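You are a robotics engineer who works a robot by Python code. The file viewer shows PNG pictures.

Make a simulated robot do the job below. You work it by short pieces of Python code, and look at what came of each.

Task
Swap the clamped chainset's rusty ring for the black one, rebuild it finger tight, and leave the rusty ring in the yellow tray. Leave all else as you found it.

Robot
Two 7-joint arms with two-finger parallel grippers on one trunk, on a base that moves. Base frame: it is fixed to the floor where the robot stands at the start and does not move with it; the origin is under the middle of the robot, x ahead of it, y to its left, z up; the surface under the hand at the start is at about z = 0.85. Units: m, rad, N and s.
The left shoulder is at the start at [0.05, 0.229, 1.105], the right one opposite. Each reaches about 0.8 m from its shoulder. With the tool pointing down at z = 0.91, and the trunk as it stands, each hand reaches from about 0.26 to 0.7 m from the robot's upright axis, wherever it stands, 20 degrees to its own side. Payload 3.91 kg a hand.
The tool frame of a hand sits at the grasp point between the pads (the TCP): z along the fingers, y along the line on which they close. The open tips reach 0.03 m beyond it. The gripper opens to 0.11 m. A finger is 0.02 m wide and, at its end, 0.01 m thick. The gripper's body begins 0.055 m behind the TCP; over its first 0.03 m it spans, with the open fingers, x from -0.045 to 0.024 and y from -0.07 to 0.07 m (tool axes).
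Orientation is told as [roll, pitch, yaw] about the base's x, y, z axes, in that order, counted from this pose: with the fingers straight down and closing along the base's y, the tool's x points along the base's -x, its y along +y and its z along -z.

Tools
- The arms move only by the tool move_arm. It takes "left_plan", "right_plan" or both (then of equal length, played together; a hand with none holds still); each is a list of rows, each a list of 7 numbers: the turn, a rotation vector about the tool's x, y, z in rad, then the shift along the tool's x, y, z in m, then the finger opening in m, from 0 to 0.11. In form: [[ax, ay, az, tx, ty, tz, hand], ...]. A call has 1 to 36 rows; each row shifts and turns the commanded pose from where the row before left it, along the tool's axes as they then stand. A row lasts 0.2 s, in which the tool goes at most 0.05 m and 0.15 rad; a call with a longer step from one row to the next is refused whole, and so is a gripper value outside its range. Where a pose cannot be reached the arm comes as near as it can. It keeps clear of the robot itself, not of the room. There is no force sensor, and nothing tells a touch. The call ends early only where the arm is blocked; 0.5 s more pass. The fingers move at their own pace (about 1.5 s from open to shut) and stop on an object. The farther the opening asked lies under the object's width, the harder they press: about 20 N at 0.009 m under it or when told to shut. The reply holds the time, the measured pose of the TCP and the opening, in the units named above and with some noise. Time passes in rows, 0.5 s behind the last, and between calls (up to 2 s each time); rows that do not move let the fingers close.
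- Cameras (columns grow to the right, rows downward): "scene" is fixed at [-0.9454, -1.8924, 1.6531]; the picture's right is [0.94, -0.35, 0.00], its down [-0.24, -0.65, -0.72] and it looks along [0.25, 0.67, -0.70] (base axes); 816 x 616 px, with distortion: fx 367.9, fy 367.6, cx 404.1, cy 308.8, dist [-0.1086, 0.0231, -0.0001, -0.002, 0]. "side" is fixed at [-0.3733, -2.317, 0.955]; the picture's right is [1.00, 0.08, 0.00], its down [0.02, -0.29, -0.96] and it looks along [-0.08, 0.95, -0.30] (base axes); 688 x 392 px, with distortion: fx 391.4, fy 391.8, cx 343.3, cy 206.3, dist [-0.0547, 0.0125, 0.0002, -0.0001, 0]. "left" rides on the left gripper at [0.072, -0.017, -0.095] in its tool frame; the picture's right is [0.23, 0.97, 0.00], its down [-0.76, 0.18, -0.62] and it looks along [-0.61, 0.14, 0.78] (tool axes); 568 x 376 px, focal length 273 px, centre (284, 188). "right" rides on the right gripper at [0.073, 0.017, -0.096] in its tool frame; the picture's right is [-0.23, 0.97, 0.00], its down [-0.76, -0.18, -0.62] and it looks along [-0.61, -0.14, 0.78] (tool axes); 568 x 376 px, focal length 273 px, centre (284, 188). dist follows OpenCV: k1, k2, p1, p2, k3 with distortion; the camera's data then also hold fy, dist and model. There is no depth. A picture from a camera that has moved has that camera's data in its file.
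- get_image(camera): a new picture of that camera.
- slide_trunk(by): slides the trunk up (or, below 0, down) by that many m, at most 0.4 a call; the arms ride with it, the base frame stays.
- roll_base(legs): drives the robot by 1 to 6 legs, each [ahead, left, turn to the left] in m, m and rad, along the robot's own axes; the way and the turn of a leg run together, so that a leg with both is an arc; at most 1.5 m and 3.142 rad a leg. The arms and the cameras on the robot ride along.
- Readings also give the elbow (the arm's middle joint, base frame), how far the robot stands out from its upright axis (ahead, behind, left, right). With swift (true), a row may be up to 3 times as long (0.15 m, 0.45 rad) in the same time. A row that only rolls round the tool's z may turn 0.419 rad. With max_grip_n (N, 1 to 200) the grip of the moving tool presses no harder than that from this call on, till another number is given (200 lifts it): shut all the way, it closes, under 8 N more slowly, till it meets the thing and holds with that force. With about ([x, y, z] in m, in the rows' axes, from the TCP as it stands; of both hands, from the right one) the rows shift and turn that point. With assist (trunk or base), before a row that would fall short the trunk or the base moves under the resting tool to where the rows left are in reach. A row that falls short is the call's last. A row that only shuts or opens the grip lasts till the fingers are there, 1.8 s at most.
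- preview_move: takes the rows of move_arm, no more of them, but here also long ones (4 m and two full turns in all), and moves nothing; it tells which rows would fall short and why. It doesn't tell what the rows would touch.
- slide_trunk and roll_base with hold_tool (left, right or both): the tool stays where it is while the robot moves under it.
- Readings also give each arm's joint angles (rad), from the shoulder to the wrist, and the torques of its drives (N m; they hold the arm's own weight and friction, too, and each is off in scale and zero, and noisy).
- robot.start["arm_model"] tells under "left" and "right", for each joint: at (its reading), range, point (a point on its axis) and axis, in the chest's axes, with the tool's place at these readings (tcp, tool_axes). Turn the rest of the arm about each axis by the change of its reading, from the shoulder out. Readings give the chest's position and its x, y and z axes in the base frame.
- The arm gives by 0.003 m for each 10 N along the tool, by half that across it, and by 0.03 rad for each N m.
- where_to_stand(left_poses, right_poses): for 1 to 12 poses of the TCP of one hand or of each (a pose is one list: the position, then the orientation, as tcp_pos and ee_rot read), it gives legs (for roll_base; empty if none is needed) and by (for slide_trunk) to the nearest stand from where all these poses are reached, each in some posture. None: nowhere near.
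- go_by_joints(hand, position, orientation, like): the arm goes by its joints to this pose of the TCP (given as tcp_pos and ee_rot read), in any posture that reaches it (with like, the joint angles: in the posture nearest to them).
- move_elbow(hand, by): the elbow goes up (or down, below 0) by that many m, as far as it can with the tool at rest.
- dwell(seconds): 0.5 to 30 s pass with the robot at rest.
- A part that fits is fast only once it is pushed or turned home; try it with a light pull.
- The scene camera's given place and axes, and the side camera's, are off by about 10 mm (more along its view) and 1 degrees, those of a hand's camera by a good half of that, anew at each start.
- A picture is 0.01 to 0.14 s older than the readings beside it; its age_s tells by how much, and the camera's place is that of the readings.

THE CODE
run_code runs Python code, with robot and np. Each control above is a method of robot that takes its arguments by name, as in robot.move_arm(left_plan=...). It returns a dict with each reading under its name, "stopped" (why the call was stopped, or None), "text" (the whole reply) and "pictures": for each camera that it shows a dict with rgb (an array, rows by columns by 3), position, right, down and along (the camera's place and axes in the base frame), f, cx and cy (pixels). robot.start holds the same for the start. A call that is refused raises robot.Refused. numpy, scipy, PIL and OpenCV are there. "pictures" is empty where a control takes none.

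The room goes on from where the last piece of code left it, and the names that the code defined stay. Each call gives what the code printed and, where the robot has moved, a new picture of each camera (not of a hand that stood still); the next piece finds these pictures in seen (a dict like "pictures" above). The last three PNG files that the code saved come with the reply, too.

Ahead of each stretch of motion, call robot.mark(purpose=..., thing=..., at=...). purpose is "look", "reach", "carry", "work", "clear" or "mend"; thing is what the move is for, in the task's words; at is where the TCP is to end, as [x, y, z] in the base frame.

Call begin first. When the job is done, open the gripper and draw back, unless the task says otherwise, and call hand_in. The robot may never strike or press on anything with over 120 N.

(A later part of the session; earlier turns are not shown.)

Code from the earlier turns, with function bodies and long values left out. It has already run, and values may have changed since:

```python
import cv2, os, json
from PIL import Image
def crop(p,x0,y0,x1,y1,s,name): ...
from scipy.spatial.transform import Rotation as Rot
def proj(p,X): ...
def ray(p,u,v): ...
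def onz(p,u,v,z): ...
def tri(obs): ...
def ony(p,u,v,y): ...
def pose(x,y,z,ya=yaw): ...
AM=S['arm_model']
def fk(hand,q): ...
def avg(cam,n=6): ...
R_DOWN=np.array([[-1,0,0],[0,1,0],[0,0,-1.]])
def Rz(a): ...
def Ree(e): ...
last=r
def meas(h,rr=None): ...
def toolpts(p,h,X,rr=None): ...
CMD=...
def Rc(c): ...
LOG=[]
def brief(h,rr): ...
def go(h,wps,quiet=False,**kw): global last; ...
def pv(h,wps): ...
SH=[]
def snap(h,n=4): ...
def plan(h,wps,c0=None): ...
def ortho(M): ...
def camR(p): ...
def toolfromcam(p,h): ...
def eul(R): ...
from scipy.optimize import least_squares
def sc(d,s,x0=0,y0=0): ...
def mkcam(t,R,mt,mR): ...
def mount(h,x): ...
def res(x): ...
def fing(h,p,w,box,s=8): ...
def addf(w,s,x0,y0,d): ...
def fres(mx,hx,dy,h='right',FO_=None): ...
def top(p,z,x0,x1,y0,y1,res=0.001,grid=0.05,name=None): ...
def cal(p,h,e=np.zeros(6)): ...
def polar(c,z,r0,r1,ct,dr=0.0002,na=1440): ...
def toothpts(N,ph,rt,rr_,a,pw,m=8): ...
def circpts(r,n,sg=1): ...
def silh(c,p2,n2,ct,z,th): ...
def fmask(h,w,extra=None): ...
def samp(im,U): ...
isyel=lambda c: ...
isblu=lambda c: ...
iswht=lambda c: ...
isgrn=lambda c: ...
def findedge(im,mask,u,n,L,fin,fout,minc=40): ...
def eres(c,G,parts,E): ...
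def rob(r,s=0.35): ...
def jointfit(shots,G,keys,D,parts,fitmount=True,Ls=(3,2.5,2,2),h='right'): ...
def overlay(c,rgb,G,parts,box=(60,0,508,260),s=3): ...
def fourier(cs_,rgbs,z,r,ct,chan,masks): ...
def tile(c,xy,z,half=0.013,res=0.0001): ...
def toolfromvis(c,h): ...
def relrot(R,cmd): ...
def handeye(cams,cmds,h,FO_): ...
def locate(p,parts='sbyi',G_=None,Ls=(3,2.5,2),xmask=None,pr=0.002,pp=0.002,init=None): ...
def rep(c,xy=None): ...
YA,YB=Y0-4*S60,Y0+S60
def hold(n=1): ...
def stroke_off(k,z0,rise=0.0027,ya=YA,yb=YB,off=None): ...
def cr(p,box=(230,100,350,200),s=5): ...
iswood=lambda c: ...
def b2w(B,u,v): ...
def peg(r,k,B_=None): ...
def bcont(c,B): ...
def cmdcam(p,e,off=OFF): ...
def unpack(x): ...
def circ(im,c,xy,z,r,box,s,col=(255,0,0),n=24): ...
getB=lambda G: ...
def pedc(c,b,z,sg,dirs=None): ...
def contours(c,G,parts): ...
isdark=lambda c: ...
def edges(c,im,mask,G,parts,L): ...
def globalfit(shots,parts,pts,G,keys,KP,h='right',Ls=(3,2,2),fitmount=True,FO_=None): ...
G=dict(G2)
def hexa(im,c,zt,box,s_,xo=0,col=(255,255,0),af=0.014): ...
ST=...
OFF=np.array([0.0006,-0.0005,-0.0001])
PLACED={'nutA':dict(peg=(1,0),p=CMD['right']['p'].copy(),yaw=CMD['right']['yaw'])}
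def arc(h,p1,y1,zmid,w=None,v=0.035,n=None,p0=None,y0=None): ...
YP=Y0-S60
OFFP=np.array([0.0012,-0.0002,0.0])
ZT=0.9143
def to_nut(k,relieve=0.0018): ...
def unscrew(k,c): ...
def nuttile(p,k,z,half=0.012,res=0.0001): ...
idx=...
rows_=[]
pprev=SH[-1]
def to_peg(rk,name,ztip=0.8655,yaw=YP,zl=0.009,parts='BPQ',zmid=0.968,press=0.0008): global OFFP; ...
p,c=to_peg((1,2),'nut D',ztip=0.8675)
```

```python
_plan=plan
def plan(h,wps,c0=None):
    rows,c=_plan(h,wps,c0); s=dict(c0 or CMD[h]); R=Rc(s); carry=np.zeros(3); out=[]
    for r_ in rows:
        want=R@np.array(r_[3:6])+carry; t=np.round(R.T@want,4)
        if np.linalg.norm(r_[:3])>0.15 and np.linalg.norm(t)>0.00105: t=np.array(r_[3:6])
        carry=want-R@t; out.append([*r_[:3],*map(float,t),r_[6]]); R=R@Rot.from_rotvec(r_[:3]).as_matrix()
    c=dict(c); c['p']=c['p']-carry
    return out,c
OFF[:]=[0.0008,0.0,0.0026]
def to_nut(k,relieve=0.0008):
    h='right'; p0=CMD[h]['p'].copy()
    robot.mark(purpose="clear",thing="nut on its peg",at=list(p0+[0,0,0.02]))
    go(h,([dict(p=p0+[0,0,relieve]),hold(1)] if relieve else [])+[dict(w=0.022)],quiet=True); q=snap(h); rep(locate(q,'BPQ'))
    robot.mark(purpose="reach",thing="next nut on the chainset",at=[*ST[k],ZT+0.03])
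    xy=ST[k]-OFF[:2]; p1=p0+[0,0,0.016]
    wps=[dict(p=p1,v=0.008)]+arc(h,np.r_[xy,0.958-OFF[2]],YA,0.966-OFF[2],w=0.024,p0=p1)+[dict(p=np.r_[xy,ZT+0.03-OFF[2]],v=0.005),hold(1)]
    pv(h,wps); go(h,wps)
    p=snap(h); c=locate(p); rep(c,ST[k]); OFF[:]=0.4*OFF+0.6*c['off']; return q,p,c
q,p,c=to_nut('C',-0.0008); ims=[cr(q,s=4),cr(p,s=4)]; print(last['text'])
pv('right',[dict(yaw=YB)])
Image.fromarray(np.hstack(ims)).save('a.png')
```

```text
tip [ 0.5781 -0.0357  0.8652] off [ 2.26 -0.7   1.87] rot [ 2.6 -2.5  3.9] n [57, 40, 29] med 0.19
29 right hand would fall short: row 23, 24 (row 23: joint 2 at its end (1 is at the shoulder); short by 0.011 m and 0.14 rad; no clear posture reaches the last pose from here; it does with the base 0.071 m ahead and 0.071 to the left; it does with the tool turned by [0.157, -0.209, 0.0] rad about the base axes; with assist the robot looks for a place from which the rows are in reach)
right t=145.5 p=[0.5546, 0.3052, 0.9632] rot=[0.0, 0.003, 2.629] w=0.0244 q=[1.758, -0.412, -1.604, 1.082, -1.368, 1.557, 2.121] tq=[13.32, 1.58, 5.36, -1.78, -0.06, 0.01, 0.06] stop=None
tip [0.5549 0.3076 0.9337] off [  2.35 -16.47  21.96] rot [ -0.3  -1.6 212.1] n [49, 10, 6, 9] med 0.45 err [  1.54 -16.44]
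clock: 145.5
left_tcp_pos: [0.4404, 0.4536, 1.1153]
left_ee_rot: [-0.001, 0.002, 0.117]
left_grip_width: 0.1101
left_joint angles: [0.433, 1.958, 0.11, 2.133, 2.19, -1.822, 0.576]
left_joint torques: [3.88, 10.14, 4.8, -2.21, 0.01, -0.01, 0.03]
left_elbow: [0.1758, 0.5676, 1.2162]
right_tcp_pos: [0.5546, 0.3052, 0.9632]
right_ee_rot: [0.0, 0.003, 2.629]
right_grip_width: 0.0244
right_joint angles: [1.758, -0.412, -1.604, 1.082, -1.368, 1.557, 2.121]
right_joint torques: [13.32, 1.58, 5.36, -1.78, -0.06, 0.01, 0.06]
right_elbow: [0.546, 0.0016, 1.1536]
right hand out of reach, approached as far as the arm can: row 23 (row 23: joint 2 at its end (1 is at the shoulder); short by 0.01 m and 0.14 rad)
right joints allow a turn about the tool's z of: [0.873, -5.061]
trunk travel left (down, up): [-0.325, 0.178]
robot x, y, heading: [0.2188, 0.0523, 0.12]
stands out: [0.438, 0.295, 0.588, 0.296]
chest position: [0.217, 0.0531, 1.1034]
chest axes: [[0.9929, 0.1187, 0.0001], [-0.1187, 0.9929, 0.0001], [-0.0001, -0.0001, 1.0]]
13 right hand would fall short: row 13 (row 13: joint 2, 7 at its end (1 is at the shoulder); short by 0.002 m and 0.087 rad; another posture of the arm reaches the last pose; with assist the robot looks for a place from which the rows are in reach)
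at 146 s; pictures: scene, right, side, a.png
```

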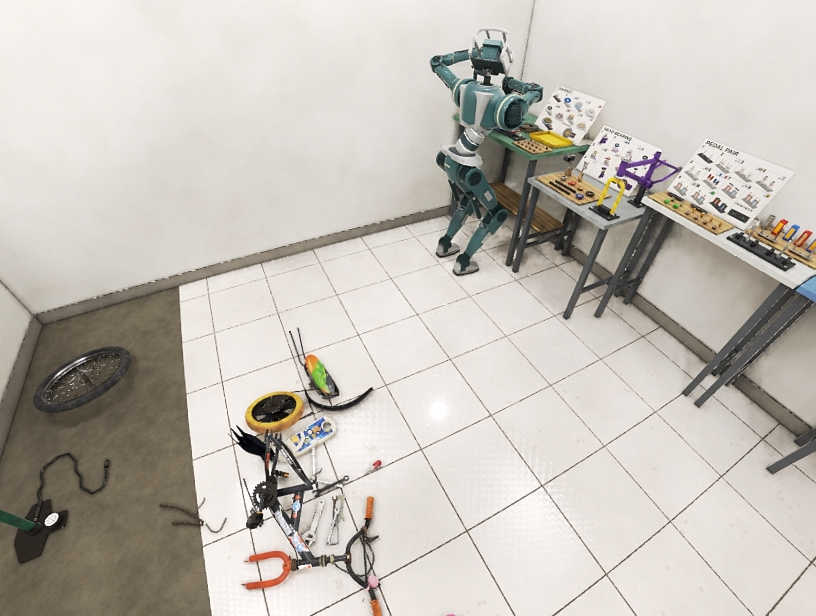

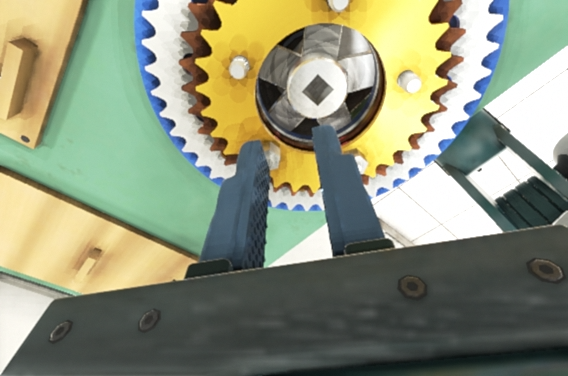

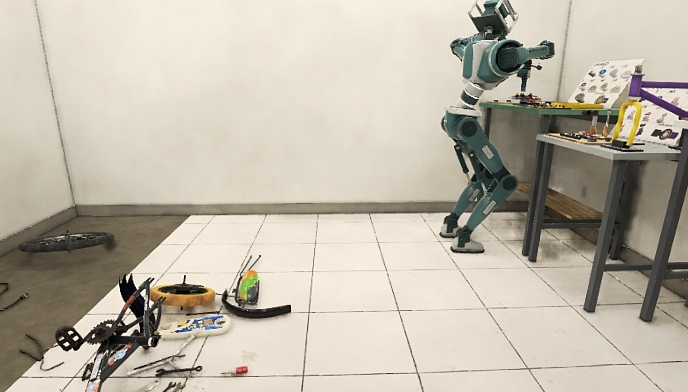

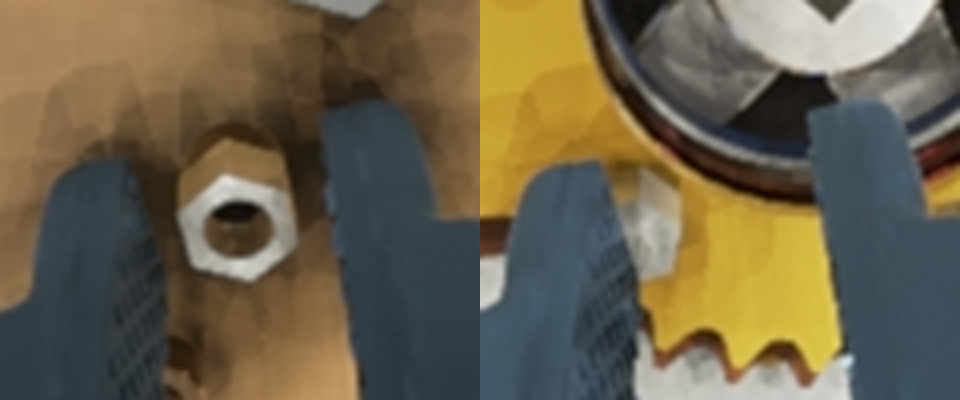

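```python
OFF[:]=[0.0008,0.0,0.0]
def ikm(h,p,yaw,base,heading,zc=1.1048,q0=None):
    C=Rz(heading); pc=C.T@(np.array(p)-np.r_[base,zc]); Rt=C.T@Rz(yaw)@R_DOWN
    lo,hi=np.array(AM[h]['range']).T
    q0=np.array(q0 if q0 is not None else ([1.7,0.0,-1.6,1.4,-1.4,1.5,0] if h=='right' else [1.5,0.3,1.5,1.6,1.5,-1.5,0]))
    def f(q):
        t,R,_,_=fk(h,q); return np.r_[(t-pc)*100,Rot.from_matrix(R@Rt.T).as_rotvec()*10,0.01*(q[:6]-q0[:6])]
    s=least_squares(f,q0,bounds=(np.r_[lo[:6],-9],np.r_[hi[:6],9])); t,R,pts,_=fk(h,s.x)
    return s.x,np.linalg.norm(t-pc),C@pts[3]+np.r_[base,zc]
for hd in(0.27,0.32):
    print('heading',hd)
    for n,p in[('C',[*ST['C'],0.944]),('B',[*ST['B'],0.944]),('D',[*ST['D'],0.944]),('p14',[*peg(1,4),0.895]),('p20',[*peg(2,0),0.895]),('p24',[*peg(2,4),0.895]),('black',[0.715,0.25,0.9]),('tray',[0.73,0.0,0.885])]:
        q,e,el=ikm('right',p,YA if n in 'BCD' else YP,[0.2175,0.0525],hd); print(n,q.round(2),round(e,4),el)
    for n,p in[('Lyel',[0.53,0.325,0.94]),('Lrest',[0.70,0.47,0.9]),('Lwait',[0.50,0.52,0.99])]:
        q,e,el=ikm('left',p,0,[0.2175,0.0525],hd); print(n,q.round(2),round(e,4),el)
```

```text
heading 0.27
C [ 1.7  -0.28 -1.63  1.17 -1.42  1.53  2.65] 0.0 [0.5776 0.0245 1.1424]
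B [ 1.72 -0.19 -1.62  1.45 -1.42  1.52  2.83] 0.0 [ 0.5932 -0.0008  1.1473]
D [ 1.7  -0.18 -1.64  1.18 -1.42  1.53  2.56] 0.0 [ 0.5944 -0.0015  1.1419]
p14 [ 1.64  1.24 -1.73  2.38 -1.62  1.49 -0.8 ] 0.0 [ 0.5178 -0.3998  1.1103]
p20 [ 1.66  0.66 -1.74  2.03 -1.56  1.44 -0.58] 0.0 [ 0.6199 -0.256   1.124 ]
p24 [ 1.65  1.16 -1.74  2.18 -1.6   1.48 -0.92] 0.0 [ 0.5368 -0.3837  1.1131]
black [ 1.61 -0.08 -1.7   0.95 -1.46  1.49 -0.92] 0.0 [ 0.6117 -0.0313  1.1136]
tray [ 1.63  0.73 -1.75  1.7  -1.54  1.43 -0.97] 0.0 [ 0.6135 -0.2739  1.1167]
Lyel [ 1.09  0.76 -0.92  2.14  1.43 -2.01  0.96] 0.0 [0.3579 0.538  1.0059]
Lrest [ 1.05  0.42 -0.54  1.18  0.75 -2.01  0.04] 0.0 [0.4216 0.4681 0.9765]
Lwait [ 1.02  1.21 -0.65  1.91  1.52 -2.01  0.34] 0.0 [0.2364 0.5914 1.0542]
heading 0.32
C [ 1.7  -0.22 -1.63  1.23 -1.42  1.53  2.69] 0.0 [0.5908 0.0259 1.1432]
B [ 1.72 -0.13 -1.62  1.5  -1.42  1.52  2.87] 0.0 [0.6047 0.0026 1.1477]
D [ 1.7  -0.11 -1.64  1.24 -1.42  1.53  2.6 ] 0.0 [ 0.6076 -0.0013  1.1428]
p14 [ 1.63  1.33 -1.72  2.42 -1.63  1.5  -0.8 ] 0.0 [ 0.5197 -0.4004  1.1078]
p20 [ 1.66  0.73 -1.74  2.08 -1.57  1.44 -0.55] 0.0 [ 0.6281 -0.256   1.1232]
p24 [ 1.65  1.24 -1.73  2.23 -1.6   1.49 -0.91] 0.0 [ 0.5394 -0.3848  1.1106]
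black [ 1.61  0.01 -1.7   1.03 -1.47  1.48 -0.87] 0.0 [ 0.6262 -0.0361  1.1153]
tray [ 1.64  0.81 -1.75  1.75 -1.55  1.43 -0.95] 0.0 [ 0.62   -0.2767  1.1164]
Lyel [ 1.12  0.69 -0.95  2.09  1.41 -2.01  0.94] 0.0 [0.3522 0.5335 1.0062]
Lrest [ 1.07  0.32 -0.5   1.11  0.65 -2.01 -0.02] 0.0 [0.4216 0.453  0.9776]
Lwait [ 1.12  1.13 -0.75  1.87  1.5  -2.01  0.33] 0.0 [0.2357 0.5892 1.0545]
at 146 s; pictures: none, as the robot has not moved
```

```python
robot.mark(purpose="reach",thing="next nut on the chainset",at=[*ST['C'],ZT+0.03])
last=robot.roll_base(legs=[[0,0,0.15]],hold_tool='right'); print(last['text'])
t,R=meas('right'); CMD['right']=dict(p=t,yaw=last['right_ee_rot'][2]-2*np.pi,tilt=np.zeros(3),w=0.024)
p=snap('right'); c=locate(p,Ls=(5,4,3,2.5,2),pr=0.004,pp=0.004); rep(c)
Image.fromarray(overlay(c,p['rgb'],G,'sbyi')).save('a.png')
```

```text
clock: 147.4
left_tcp_pos: [0.3766, 0.4823, 1.1156]
left_ee_rot: [-0.001, 0.0, 0.269]
left_grip_width: 0.1101
left_joint angles: [0.433, 1.958, 0.11, 2.133, 2.19, -1.822, 0.576]
left_joint torques: [3.49, 10.32, 5.22, -2.05, 0.07, -0.04, 0.0]
left_elbow: [0.0986, 0.5522, 1.2212]
right_tcp_pos: [0.5546, 0.3047, 0.9624]
right_ee_rot: [0.002, 0.001, 2.633]
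right_grip_width: 0.0244
right_joint angles: [1.761, -0.218, -1.623, 1.262, -1.365, 1.543, 2.25]
right_joint torques: [13.82, 1.01, 5.95, -2.92, -0.07, -0.01, -0.06]
right_elbow: [0.5853, 0.0062, 1.162]
trunk travel left (down, up): [-0.323, 0.18]
robot x, y, heading: [0.2188, 0.0525, 0.266]
stands out: [0.454, 0.295, 0.588, 0.295]
chest position: [0.2167, 0.053, 1.1034]
chest axes: [[0.9642, 0.2652, -0.0001], [-0.2652, 0.9642, 0.0001], [0.0001, -0.0001, 1.0]]
tip [0.5544 0.3047 0.9333] off [-0.19 -0.02  0.85] rot [-4.  -1.4 -2.8] n [188, 48, 118, 73] med 0.11
at 147 s; pictures: scene, left, side, a.png
```

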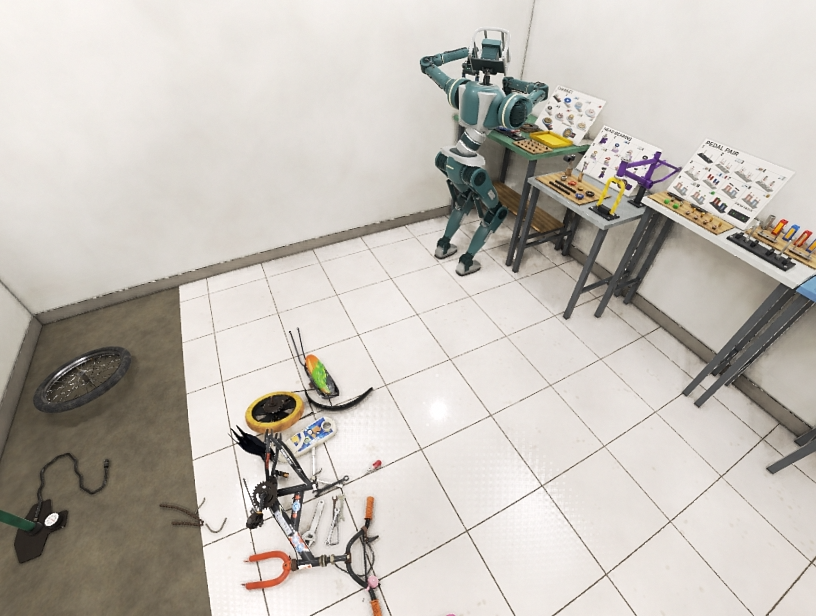

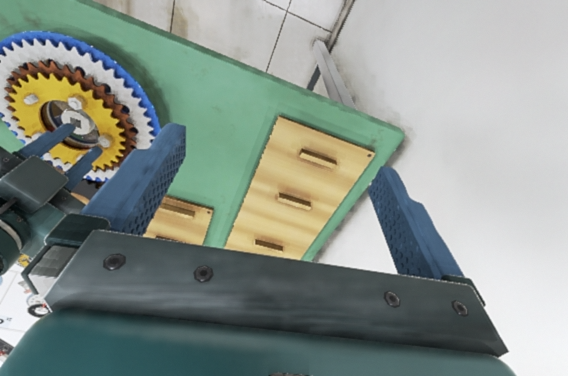

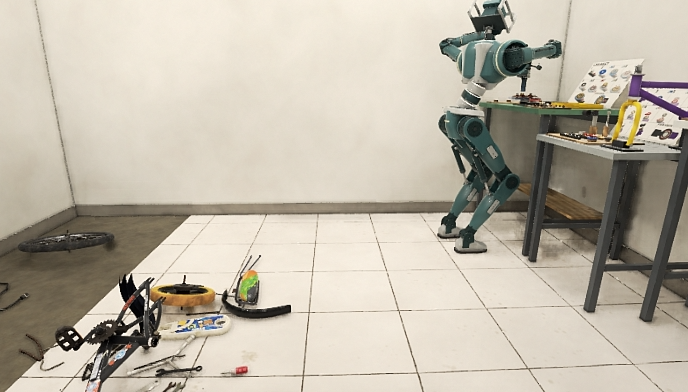

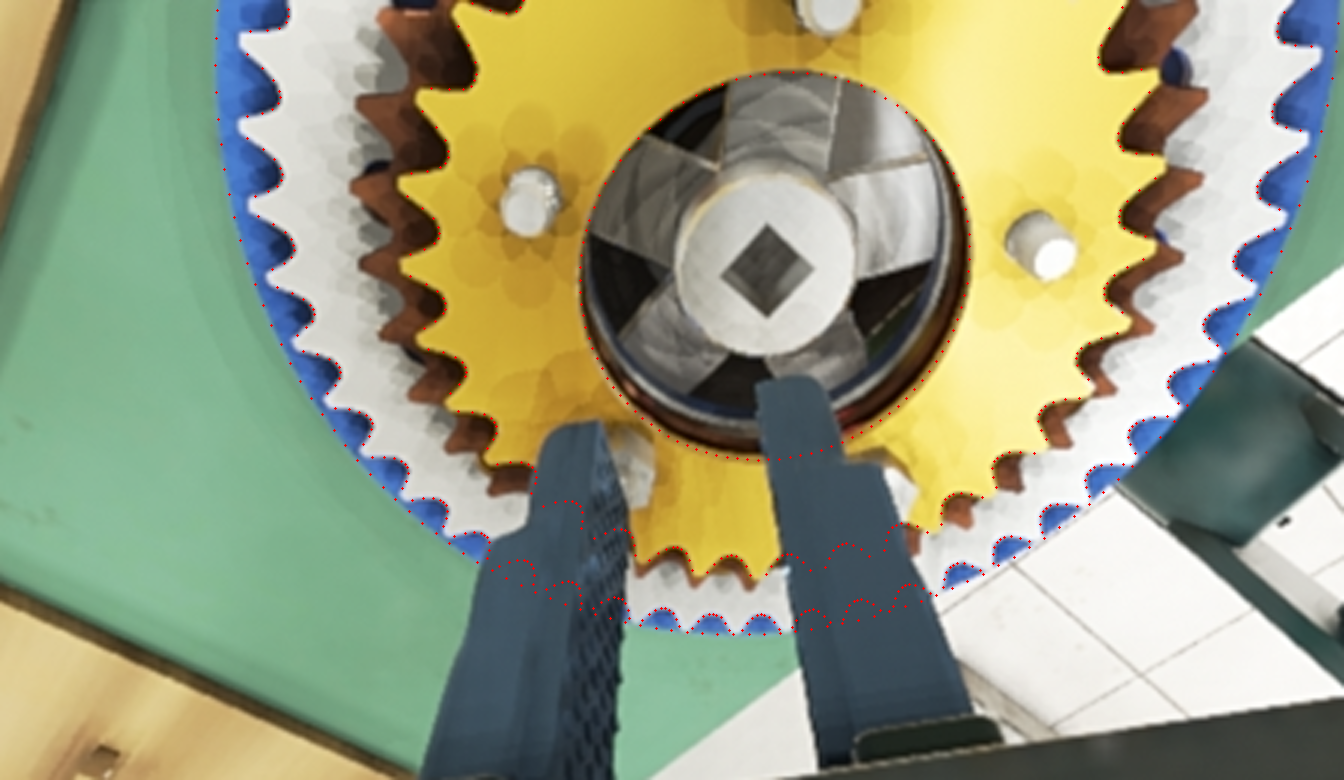

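```python
def go(h,wps,quiet=False,**kw):
    global last
    rows,c=plan(h,wps)
    assert len(rows)<=36,len(rows)
    x=robot.preview_move(**{h+'_plan':rows})
    if 'every row is in reach' not in x['text']: raise RuntimeError('preview: '+x['text'])
    rr=robot.move_arm(**{h+'_plan':rows},**kw); last=rr; CMD[h]=c
    LOG.append((h,dict(c),rr))
    if not quiet: print(brief(h,rr))
    if rr['stopped'] or 'out of reach' in rr['text']: print(rr['text']); raise RuntimeError('stopped')
    return rr
CMD['right']['p']=c['tip']+[0,0,0.03]; CMD['right']['yaw']-=0.002
OFF[:]=0
go('right',[dict(p=np.r_[ST['C'],0.9565],yaw=YA),hold(1)])
p=snap('right'); c=locate(p); rep(c,ST['C']); OFF[:]=c['off']
assert np.abs(OFF).max()<0.012 and c['med']<0.2
go('right',[dict(p=np.r_[ST['C'],0.954]-OFF),dict(p=np.r_[ST['C'],ZT+0.03]-OFF,v=0.005),hold(1)])
p=snap('right'); c=locate(p); rep(c,ST['C']); OFF[:]=c['off']
pv('right',[dict(yaw=YB)]); print(last['text'].split('right joints')[1][:60])
Image.fromarray(cr(p)).save('a.png')
```

```text
right t=148.4 p=[0.5539, 0.3243, 0.9556] rot=[0.003, 0.001, 2.206] w=0.0244 q=[1.763, -0.291, -1.653, 1.152, -1.346, 1.525, 2.634] tq=[14.22, 1.75, 5.52, -2.07, -0.08, -0.07, 0.05] stop=None
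tip [0.5534 0.3242 0.9265] off [0.06 0.21 0.05] rot [-5.5  0.8 -0.9] n [167, 36, 88, 48] med 0.12 err [0.02 0.22]
right t=149.3 p=[0.5539, 0.3234, 0.9447] rot=[0.003, 0.0, 2.211] w=0.0244 q=[1.744, -0.29, -1.67, 1.164, -1.358, 1.504, 2.635] tq=[13.56, 1.72, 5.76, -1.95, -0.07, -0.12, 0.09] stop=None
tip [0.5531 0.3239 0.9152] off [-0.23  0.16  0.9 ] rot [-3.6  0.8 -0.4] n [167, 34, 83, 47] med 0.12 err [-0.24 -0.06]
13 every row is in reach
 allow a turn about the tool's z of: [0.349, -5.585]
trunk t
at 149 s; pictures: scene, right, side, a.png
```

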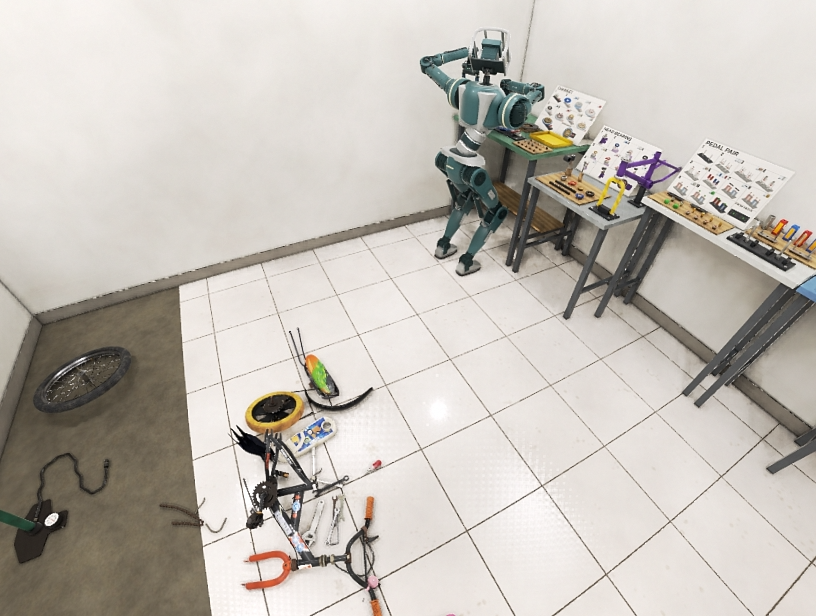

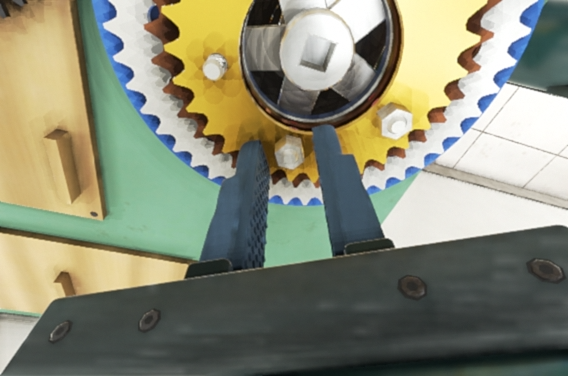

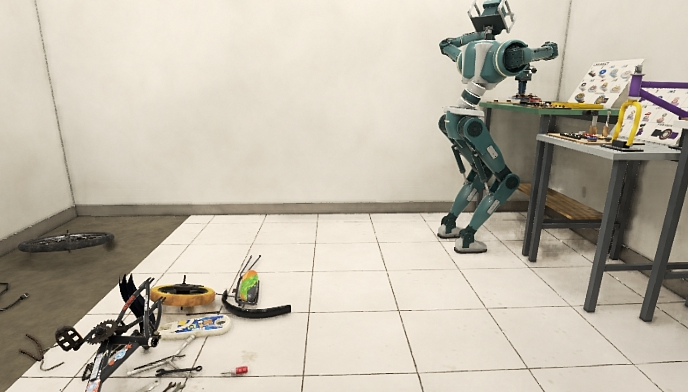

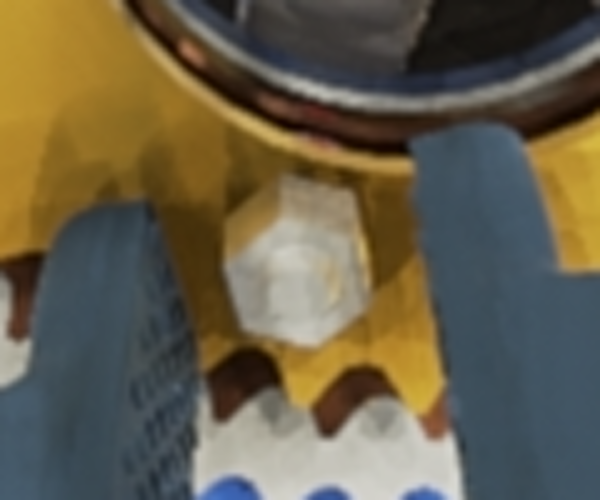

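```python
CMD['right']['tilt']=np.array([-0.005,0.001,0.0]); Z3=np.zeros(3)
def unscrew(k,c):
    h='right'; robot.mark(purpose="work",thing="nut on the chainset: unscrew",at=[*ST[k],0.95])
    e=c['tip']-np.r_[ST[k],ZT]; p1=CMD[h]['p']-np.clip(e,-0.003,0.003)*0.8
    z=ZT+0.03
    go(h,([dict(p=p1,tilt=Z3)] if np.abs(e).max()>0.0005 else [])+[dict(w=0.003),dict(yaw=YB,tilt=Z3,p=np.r_[ST[k],z+0.0008]-OFF),hold(1)],quiet=True)
    c=locate(snap(h,2)); rep(c,ST[k]); print('w',last['right_grip_width'])
    assert 0.011<last['right_grip_width']<0.0128
    for i in range(1,5):
        z+=0.00083; rise=0.0008 if i<4 else 0.004; zprev=c['tip'][2]
        OFF[2]=0.5*(OFF[2]+c['off'][2])
        go(h,[dict(w=0.021),dict(yaw=YA,p=np.r_[ST[k],z]-OFF),hold(2),dict(w=0.003),dict(yaw=YB,p=np.r_[ST[k],z+rise]-OFF),hold(1)],quiet=True)
        p=snap(h,2); c=locate(p); rep(c,ST[k])
        assert 0.011<last['right_grip_width']<0.0128,last['right_grip_width']
    print('rise in last stroke',round((c['tip'][2]-zprev)*1000,2)); return p,c,c['tip'][2]-zprev
p,c,dz=unscrew('C',c)
Image.fromarray(np.hstack([nuttile(q,'C',0.9203+0.00083*j) for j,q in enumerate(SH[-6:])])).save('a.png'); Image.fromarray(cr(p)).save('b.png')
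```

```text
tip [0.5534 0.3237 0.9155] off [-0.21 -0.15  1.32] rot [ 1.7 -0.4 -0.8] n [168, 35, 125, 70] med 0.14 err [-0.   -0.33]
w 0.0125
tip [0.5535 0.3239 0.9151] off [-0.1   0.13  0.24] rot [ 1.5  0.5 -7.6] n [167, 34, 125, 69] med 0.14 err [ 0.11 -0.05]
tip [0.5534 0.3237 0.9164] off [-0.18 -0.06  0.38] rot [ 3.5  2.6 -0.5] n [170, 36, 123, 67] med 0.15 err [ 0.02 -0.24]
tip [0.5534 0.324  0.9173] off [-0.11  0.14  0.24] rot [ 3.3  3.9 -1.6] n [171, 35, 124, 71] med 0.15 err [ 0.1  -0.04]
tip [0.5533 0.3239 0.9218] off [-0.24  0.07  0.55] rot [4.4 1.6 3.9] n [172, 37, 124, 73] med 0.12 err [-0.03 -0.11]
rise in last stroke 4.51
at 182 s; pictures: scene, right, side, a.png, b.png
```

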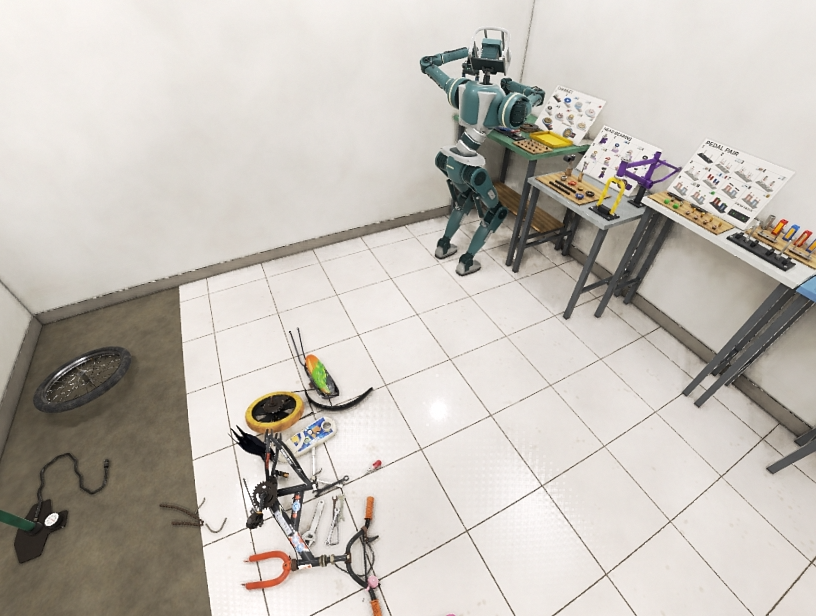

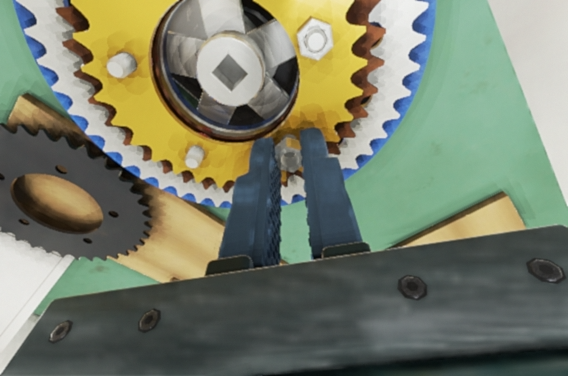

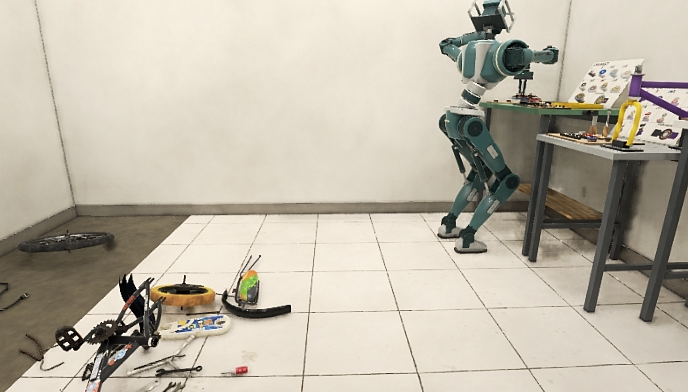

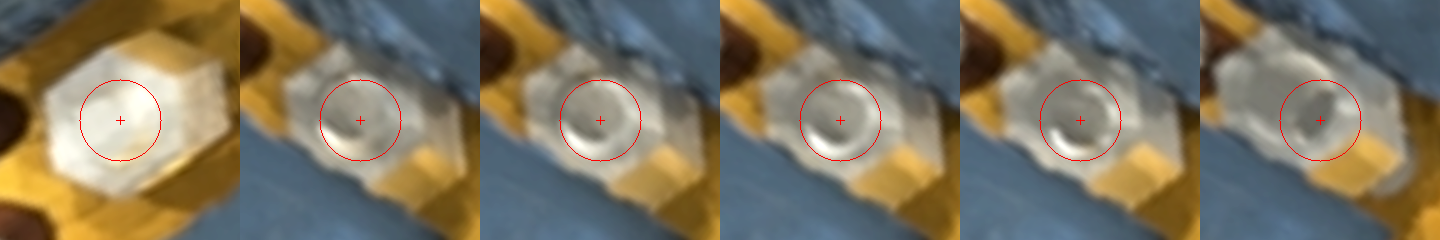

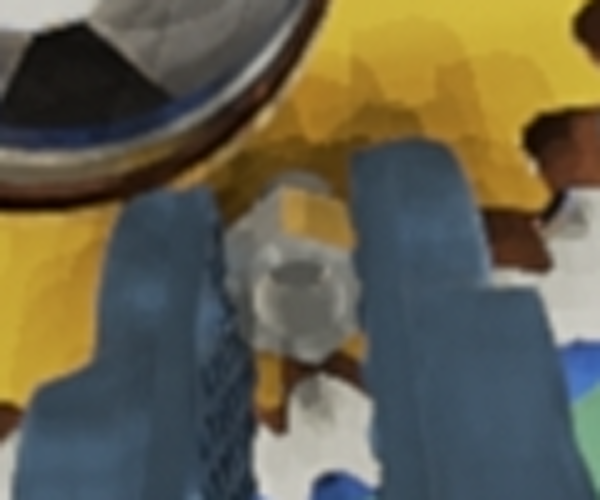

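```python
OFFP=np.array([0.0005,-0.0003,0.0003])
p,c=to_peg((1,3),'nut C',ztip=0.8652); Image.fromarray(cr(p,(190,80,390,210),5)).save('a.png'); print(brief('right',last))
```

```text
tip [ 0.5817 -0.0729  0.8722] off [ 0.47 -1.13 -1.66] rot [ 3.1 -3.5 -0.7] n [58, 31, 19] med 0.18 err [-0.   -0.84]
tip [ 0.5827 -0.0713  0.8653] off [ 1.49 -0.41 -0.75] rot [ 3.2 -1.2  1. ] n [60, 30, 20] med 0.16 err [0.99 0.73]
right t=187.1 p=[0.5815, -0.0713, 0.8963] rot=[0.001, -0.002, -0.931] w=0.0125 q=[1.503, 1.096, -1.576, 2.36, -1.642, 1.545, -0.679] tq=[8.55, -0.41, 4.59, -0.33, 0.02, -0.05, 0.02] stop=None
at 187 s; pictures: scene, right, side, a.png
```

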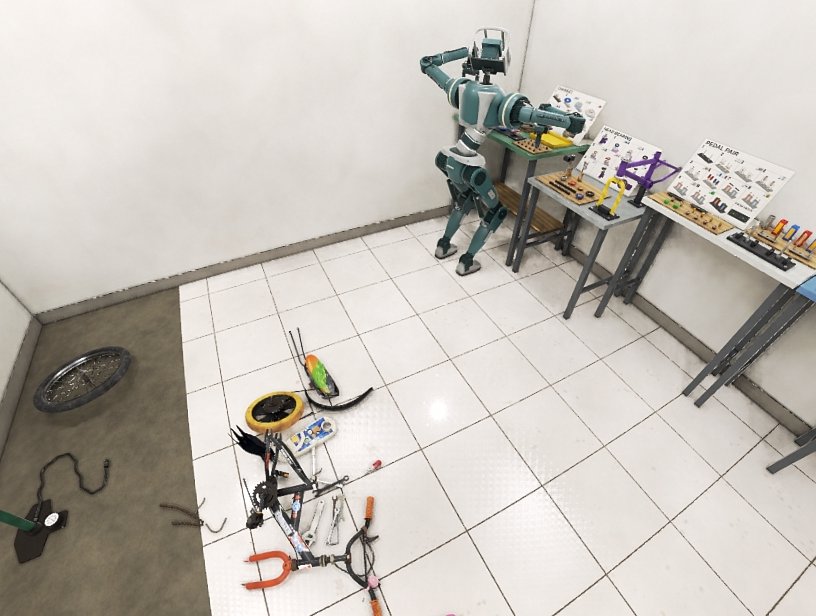

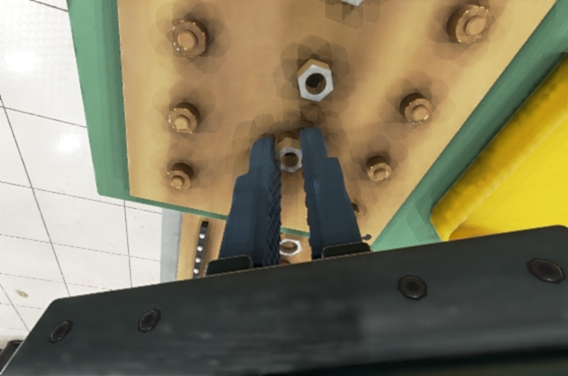

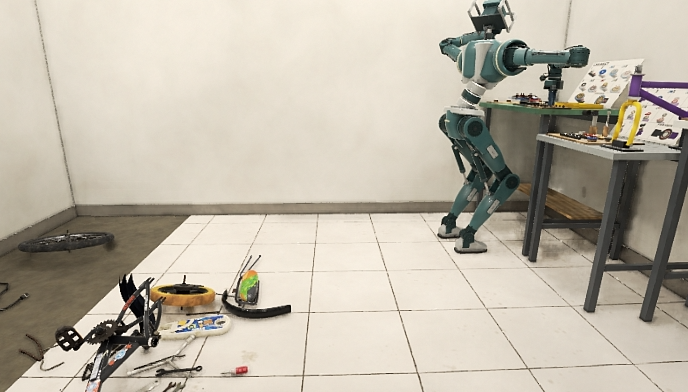

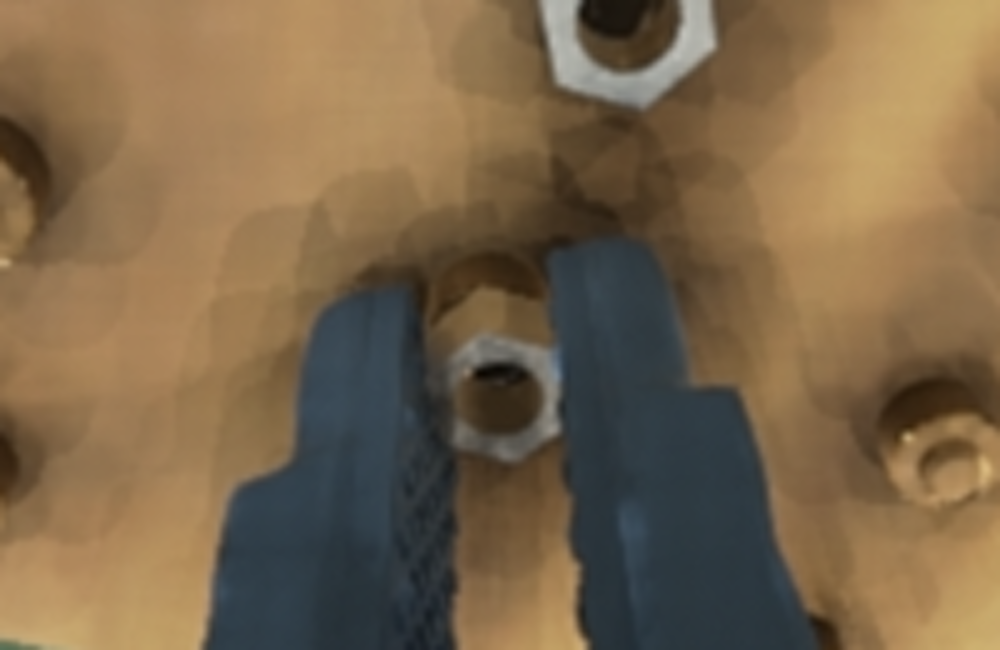

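```python
def to_nut(k,relieve=0.0008):
    h='right'; p0=CMD[h]['p'].copy()
    robot.mark(purpose="clear",thing="nut on its peg",at=list(p0+[0,0,0.02]))
    go(h,([dict(p=p0+[0,0,relieve])] if relieve else [])+[dict(w=0.022)],quiet=True); q=snap(h); rep(locate(q,'BPQ'))
    robot.mark(purpose="reach",thing="next nut on the chainset",at=[*ST[k],ZT+0.03])
    xy=ST[k]-OFF[:2]; p1=p0+[0,0,0.016]
    go(h,[dict(p=p1,v=0.008)]+arc(h,np.r_[xy,0.958-OFF[2]],YA,0.966-OFF[2],w=0.024,p0=p1)+[dict(p=np.r_[xy,ZT+0.03-OFF[2]],v=0.005),hold(1)])
    p=snap(h); c=locate(p); rep(c,ST[k]); OFF[:]=0.4*OFF+0.6*c['off']; return q,p,c
q,p,c=to_nut('B',0.0005); ims=[cr(q,s=4),cr(p,s=4)]
assert np.abs(c['tip'][:2]-ST['B']).max()<0.002
p,c,dz=unscrew('B',c); Image.fromarray(np.hstack(ims+[cr(p,s=4)])).save('a.png')
Image.fromarray(np.hstack([nuttile(q,'B',0.9203+0.00083*j) for j,q in enumerate(SH[-6:])])).save('b.png')
```

```text
tip [ 0.5836 -0.0718  0.8653] off [ 2.34 -0.87 -1.29] rot [ 3.4 -2.   0.8] n [59, 30, 19] med 0.15
right t=193.6 p=[0.516, 0.2894, 0.9451] rot=[-0.004, 0.002, 2.21] w=0.0246 q=[1.777, -0.194, -1.672, 1.445, -1.354, 1.459, 2.817] tq=[12.39, 0.66, 5.73, -2.38, -0.1, 0.02, 0.02] stop=None
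tip [0.5156 0.2895 0.9142] off [-0.48  0.16  0.27] rot [-1.3 -2.2 -2.5] n [168, 37, 140, 77] med 0.14 err [-0.24  0.05]
tip [0.5161 0.2897 0.9149] off [-0.1   0.44  0.12] rot [ 4.9 -2.9  1.6] n [213, 44, 167, 43] med 0.14 err [0.22 0.28]
w 0.0123
tip [0.5158 0.2889 0.9159] off [-0.46 -0.33  0.1 ] rot [ 5.9  2.9 -7. ] n [214, 44, 151, 47] med 0.20 err [-0.04 -0.5 ]
tip [0.5159 0.289  0.9166] off [-0.37 -0.23 -0.  ] rot [2.4 1.2 3.5] n [213, 43, 155, 48] med 0.20 err [ 0.06 -0.39]
tip [0.5158 0.289  0.918 ] off [-0.45 -0.22  0.42] rot [ 4.7  0.8 -4.6] n [214, 44, 156, 48] med 0.20 err [-0.02 -0.39]
tip [0.5155 0.2894 0.9204] off [-0.74  0.15 -0.97] rot [3.5 0.4 1.3] n [217, 45, 156, 50] med 0.18 err [-0.31 -0.01]
rise in last stroke 2.41
at 225 s; pictures: scene, right, side, a.png, b.png
```

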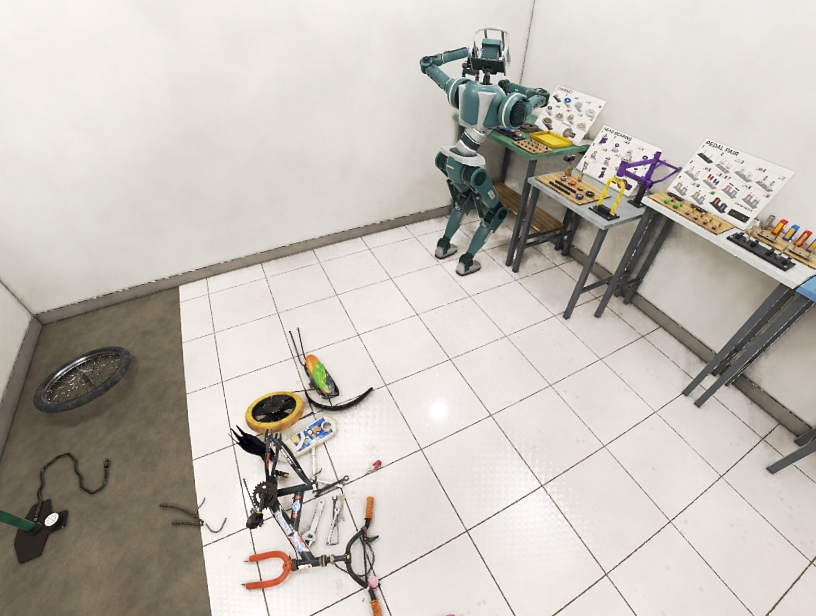

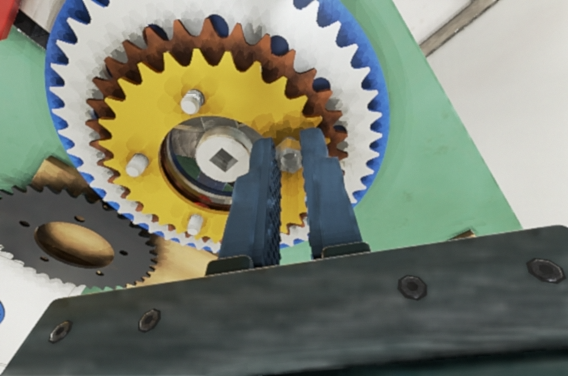

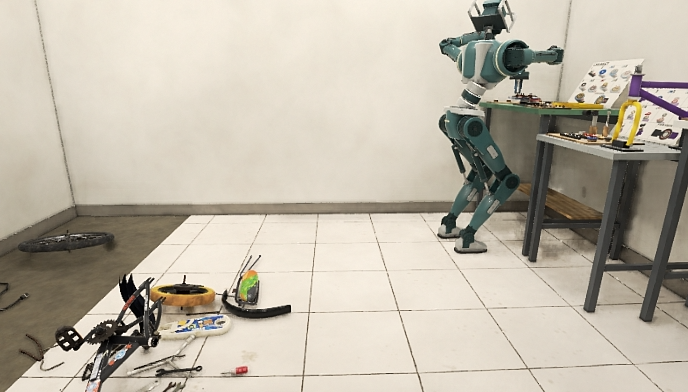

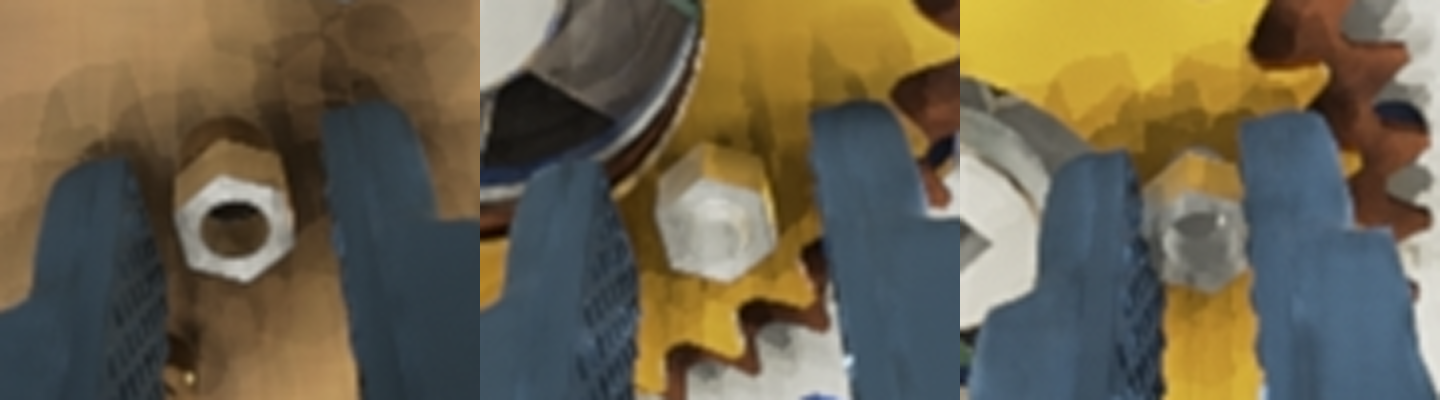

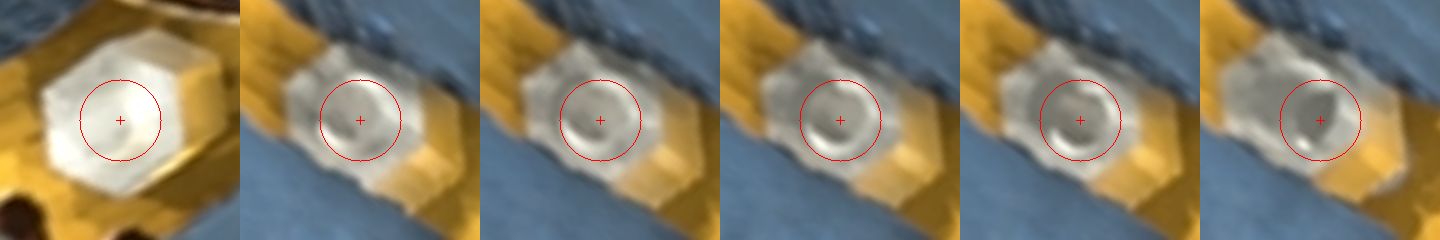

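```python
OFFP=np.array([0.0012,-0.0008,-0.0012])
p,c=to_peg((1,4),'nut B',ztip=0.8652); Image.fromarray(cr(p,(190,80,390,210),5)).save('a.png'); print(brief('right',last))
```

```text
tip [ 0.5858 -0.1085  0.8743] off [ 1.06 -1.27 -1.09] rot [ 0.4 -4.1 -0.6] n [52, 27, 16] med 0.19 err [-0.14 -0.43]
tip [ 0.5863 -0.1077  0.8652] off [ 1.46 -0.97 -0.21] rot [ 0.4 -5.1 -0.2] n [52, 27, 16] med 0.21 err [0.4  0.36]
right t=231.4 p=[0.5855, -0.106, 0.895] rot=[0.001, -0.005, -0.931] w=0.0123 q=[1.47, 1.237, -1.539, 2.381, -1.644, 1.552, -0.798] tq=[8.1, 0.7, 4.61, -0.64, 0.04, 0.2, 0.03] stop=None
at 231 s; pictures: scene, right, side, a.png
```

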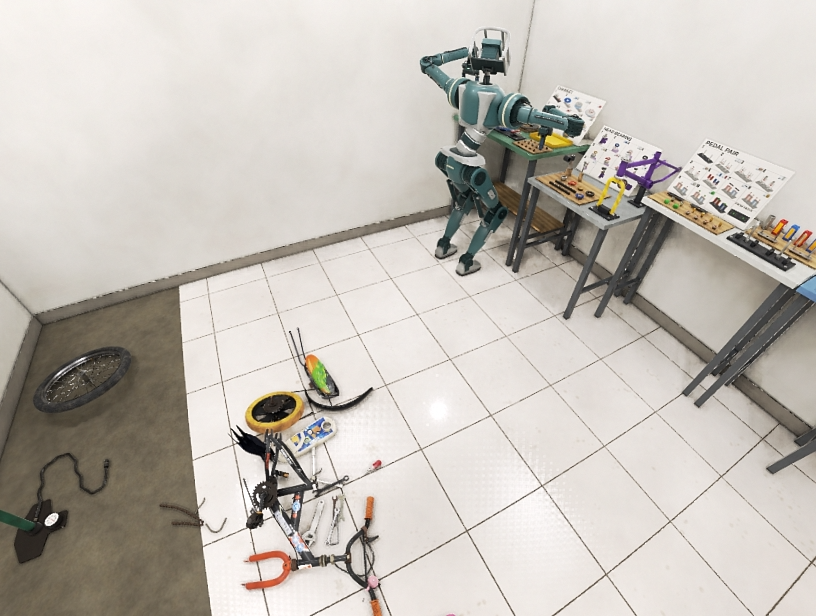

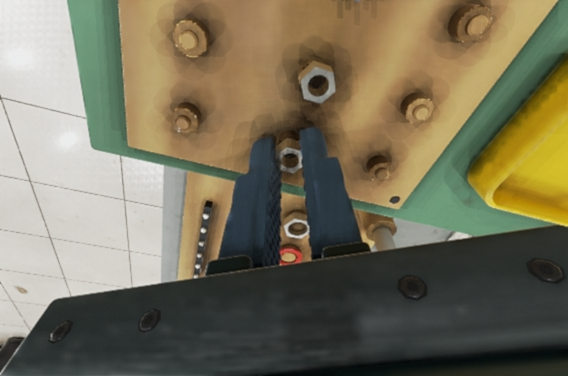

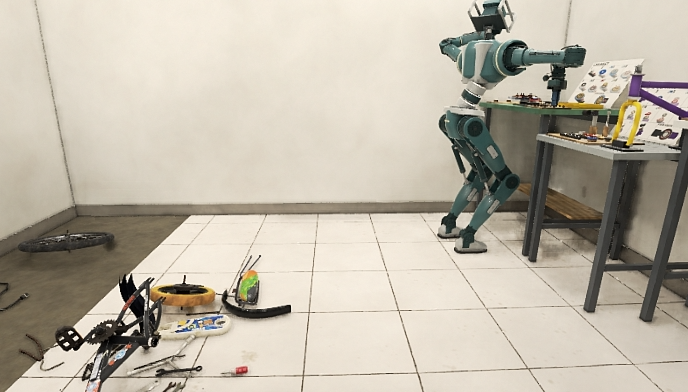

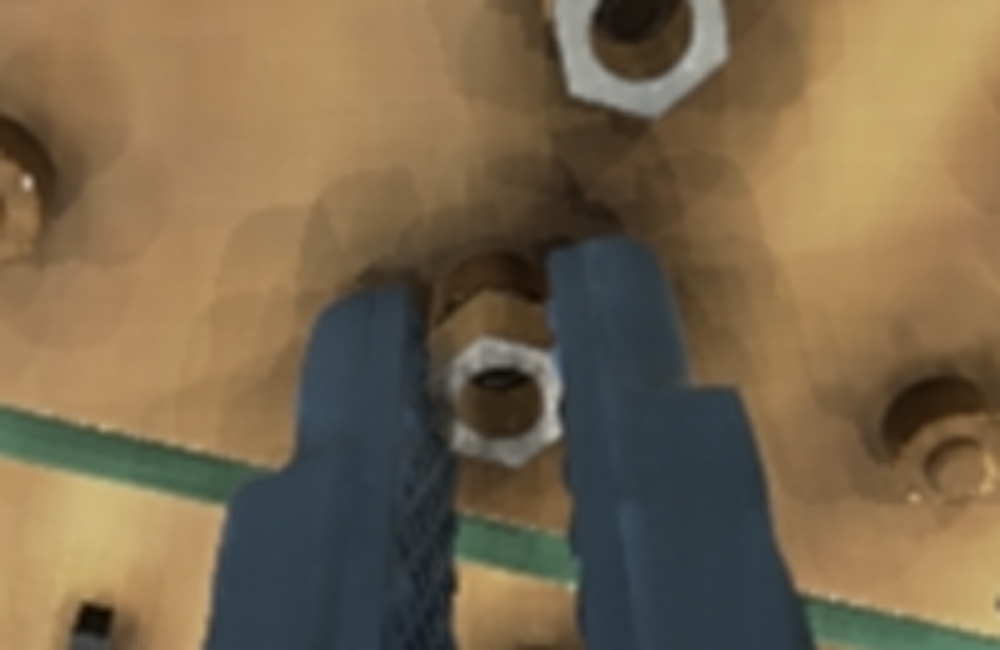

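```python
def go2(wl,wr,quiet=False,**kw):
    global last
    (rl,cl),(rr_,cr_)=plan('left',wl),plan('right',wr); n=max(len(rl),len(rr_))
    rl+=[[0,0,0,0,0,0,rl[-1][6]]]*(n-len(rl)); rr_+=[[0,0,0,0,0,0,rr_[-1][6]]]*(n-len(rr_))
    x=robot.preview_move(left_plan=rl,right_plan=rr_)
    if 'every row is in reach' not in x['text']: raise RuntimeError('preview: '+x['text'])
    rr=robot.move_arm(left_plan=rl,right_plan=rr_,**kw); last=rr; CMD['left']=cl; CMD['right']=cr_
    LOG.append(('left',dict(cl),rr)); LOG.append(('right',dict(cr_),rr))
    if not quiet: print(brief('left',rr)); print(brief('right',rr))
    if rr['stopped'] or 'out of reach' in rr['text']: print(rr['text']); raise RuntimeError('stopped')
CMD['left']=dict(p=np.array(last['left_tcp_pos']),yaw=0.269,tilt=np.zeros(3),w=0.11); print(last['left_tcp_pos'],last['left_ee_rot'])
L2=snap('left')
p0=CMD['right']['p'].copy()
robot.mark(purpose="clear",thing="nut on its peg",at=list(p0+[0,0,0.03]))
go('right',[dict(p=p0+[0,0,0.0005]),dict(w=0.022)],quiet=True); q=snap('right'); rep(locate(q,'BPQ'))
CT=np.array([G['sx'],G['sy']]); PH=G['sph']+np.radians(24)
def radial(a): return np.array([np.cos(a),np.sin(a)])
aY=PH+np.radians(108); GY=CT+0.0486*radial(aY); YY=aY-np.pi/2; print(GY,YY)
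robot.mark(purpose="reach",thing="yellow ring",at=[*GY,0.937])
go2([dict(p=[0.495,0.345,1.025],yaw=0.45,w=0.07),hold(1)],[dict(p=p0+[0,0,0.016],v=0.008),dict(p=p0+[0,0.01,0.045],v=0.015)])
L3=snap('left'); print(last['left_elbow'])
Image.fromarray(cr(q)).save('a.png'); crop(L3,60,0,508,260,3,'b.png')
```

```text
[0.3763, 0.4826, 1.1155] [-0.001, 0.0, 0.269]
tip [ 0.5863 -0.108   0.8652] off [ 1.43 -1.27 -0.8 ] rot [ 0.6 -4.3 -0.5] n [53, 28, 13] med 0.20
[0.5255 0.3166] 0.7449064925178384
left t=234.0 p=[0.4971, 0.3458, 1.0245] rot=[-0.002, 0.002, 0.448] w=0.0700 q=[-0.44, 2.41, 0.646, 2.175, 2.229, -1.199, 1.108] tq=[11.06, 3.8, 4.65, -2.1, -0.01, 0.14, -0.02] stop=None
right t=234.0 p=[0.5867, -0.0962, 0.9387] rot=[0.001, -0.005, -0.931] w=0.0225 q=[1.616, 1.196, -1.515, 2.368, -1.494, 1.63, -0.766] tq=[8.14, -0.13, 5.32, -1.35, -0.03, 0.03, 0.07] stop=None
[0.2641, 0.5091, 1.3125]
at 234 s; pictures: scene, right, left, side, a.png, b.png
```

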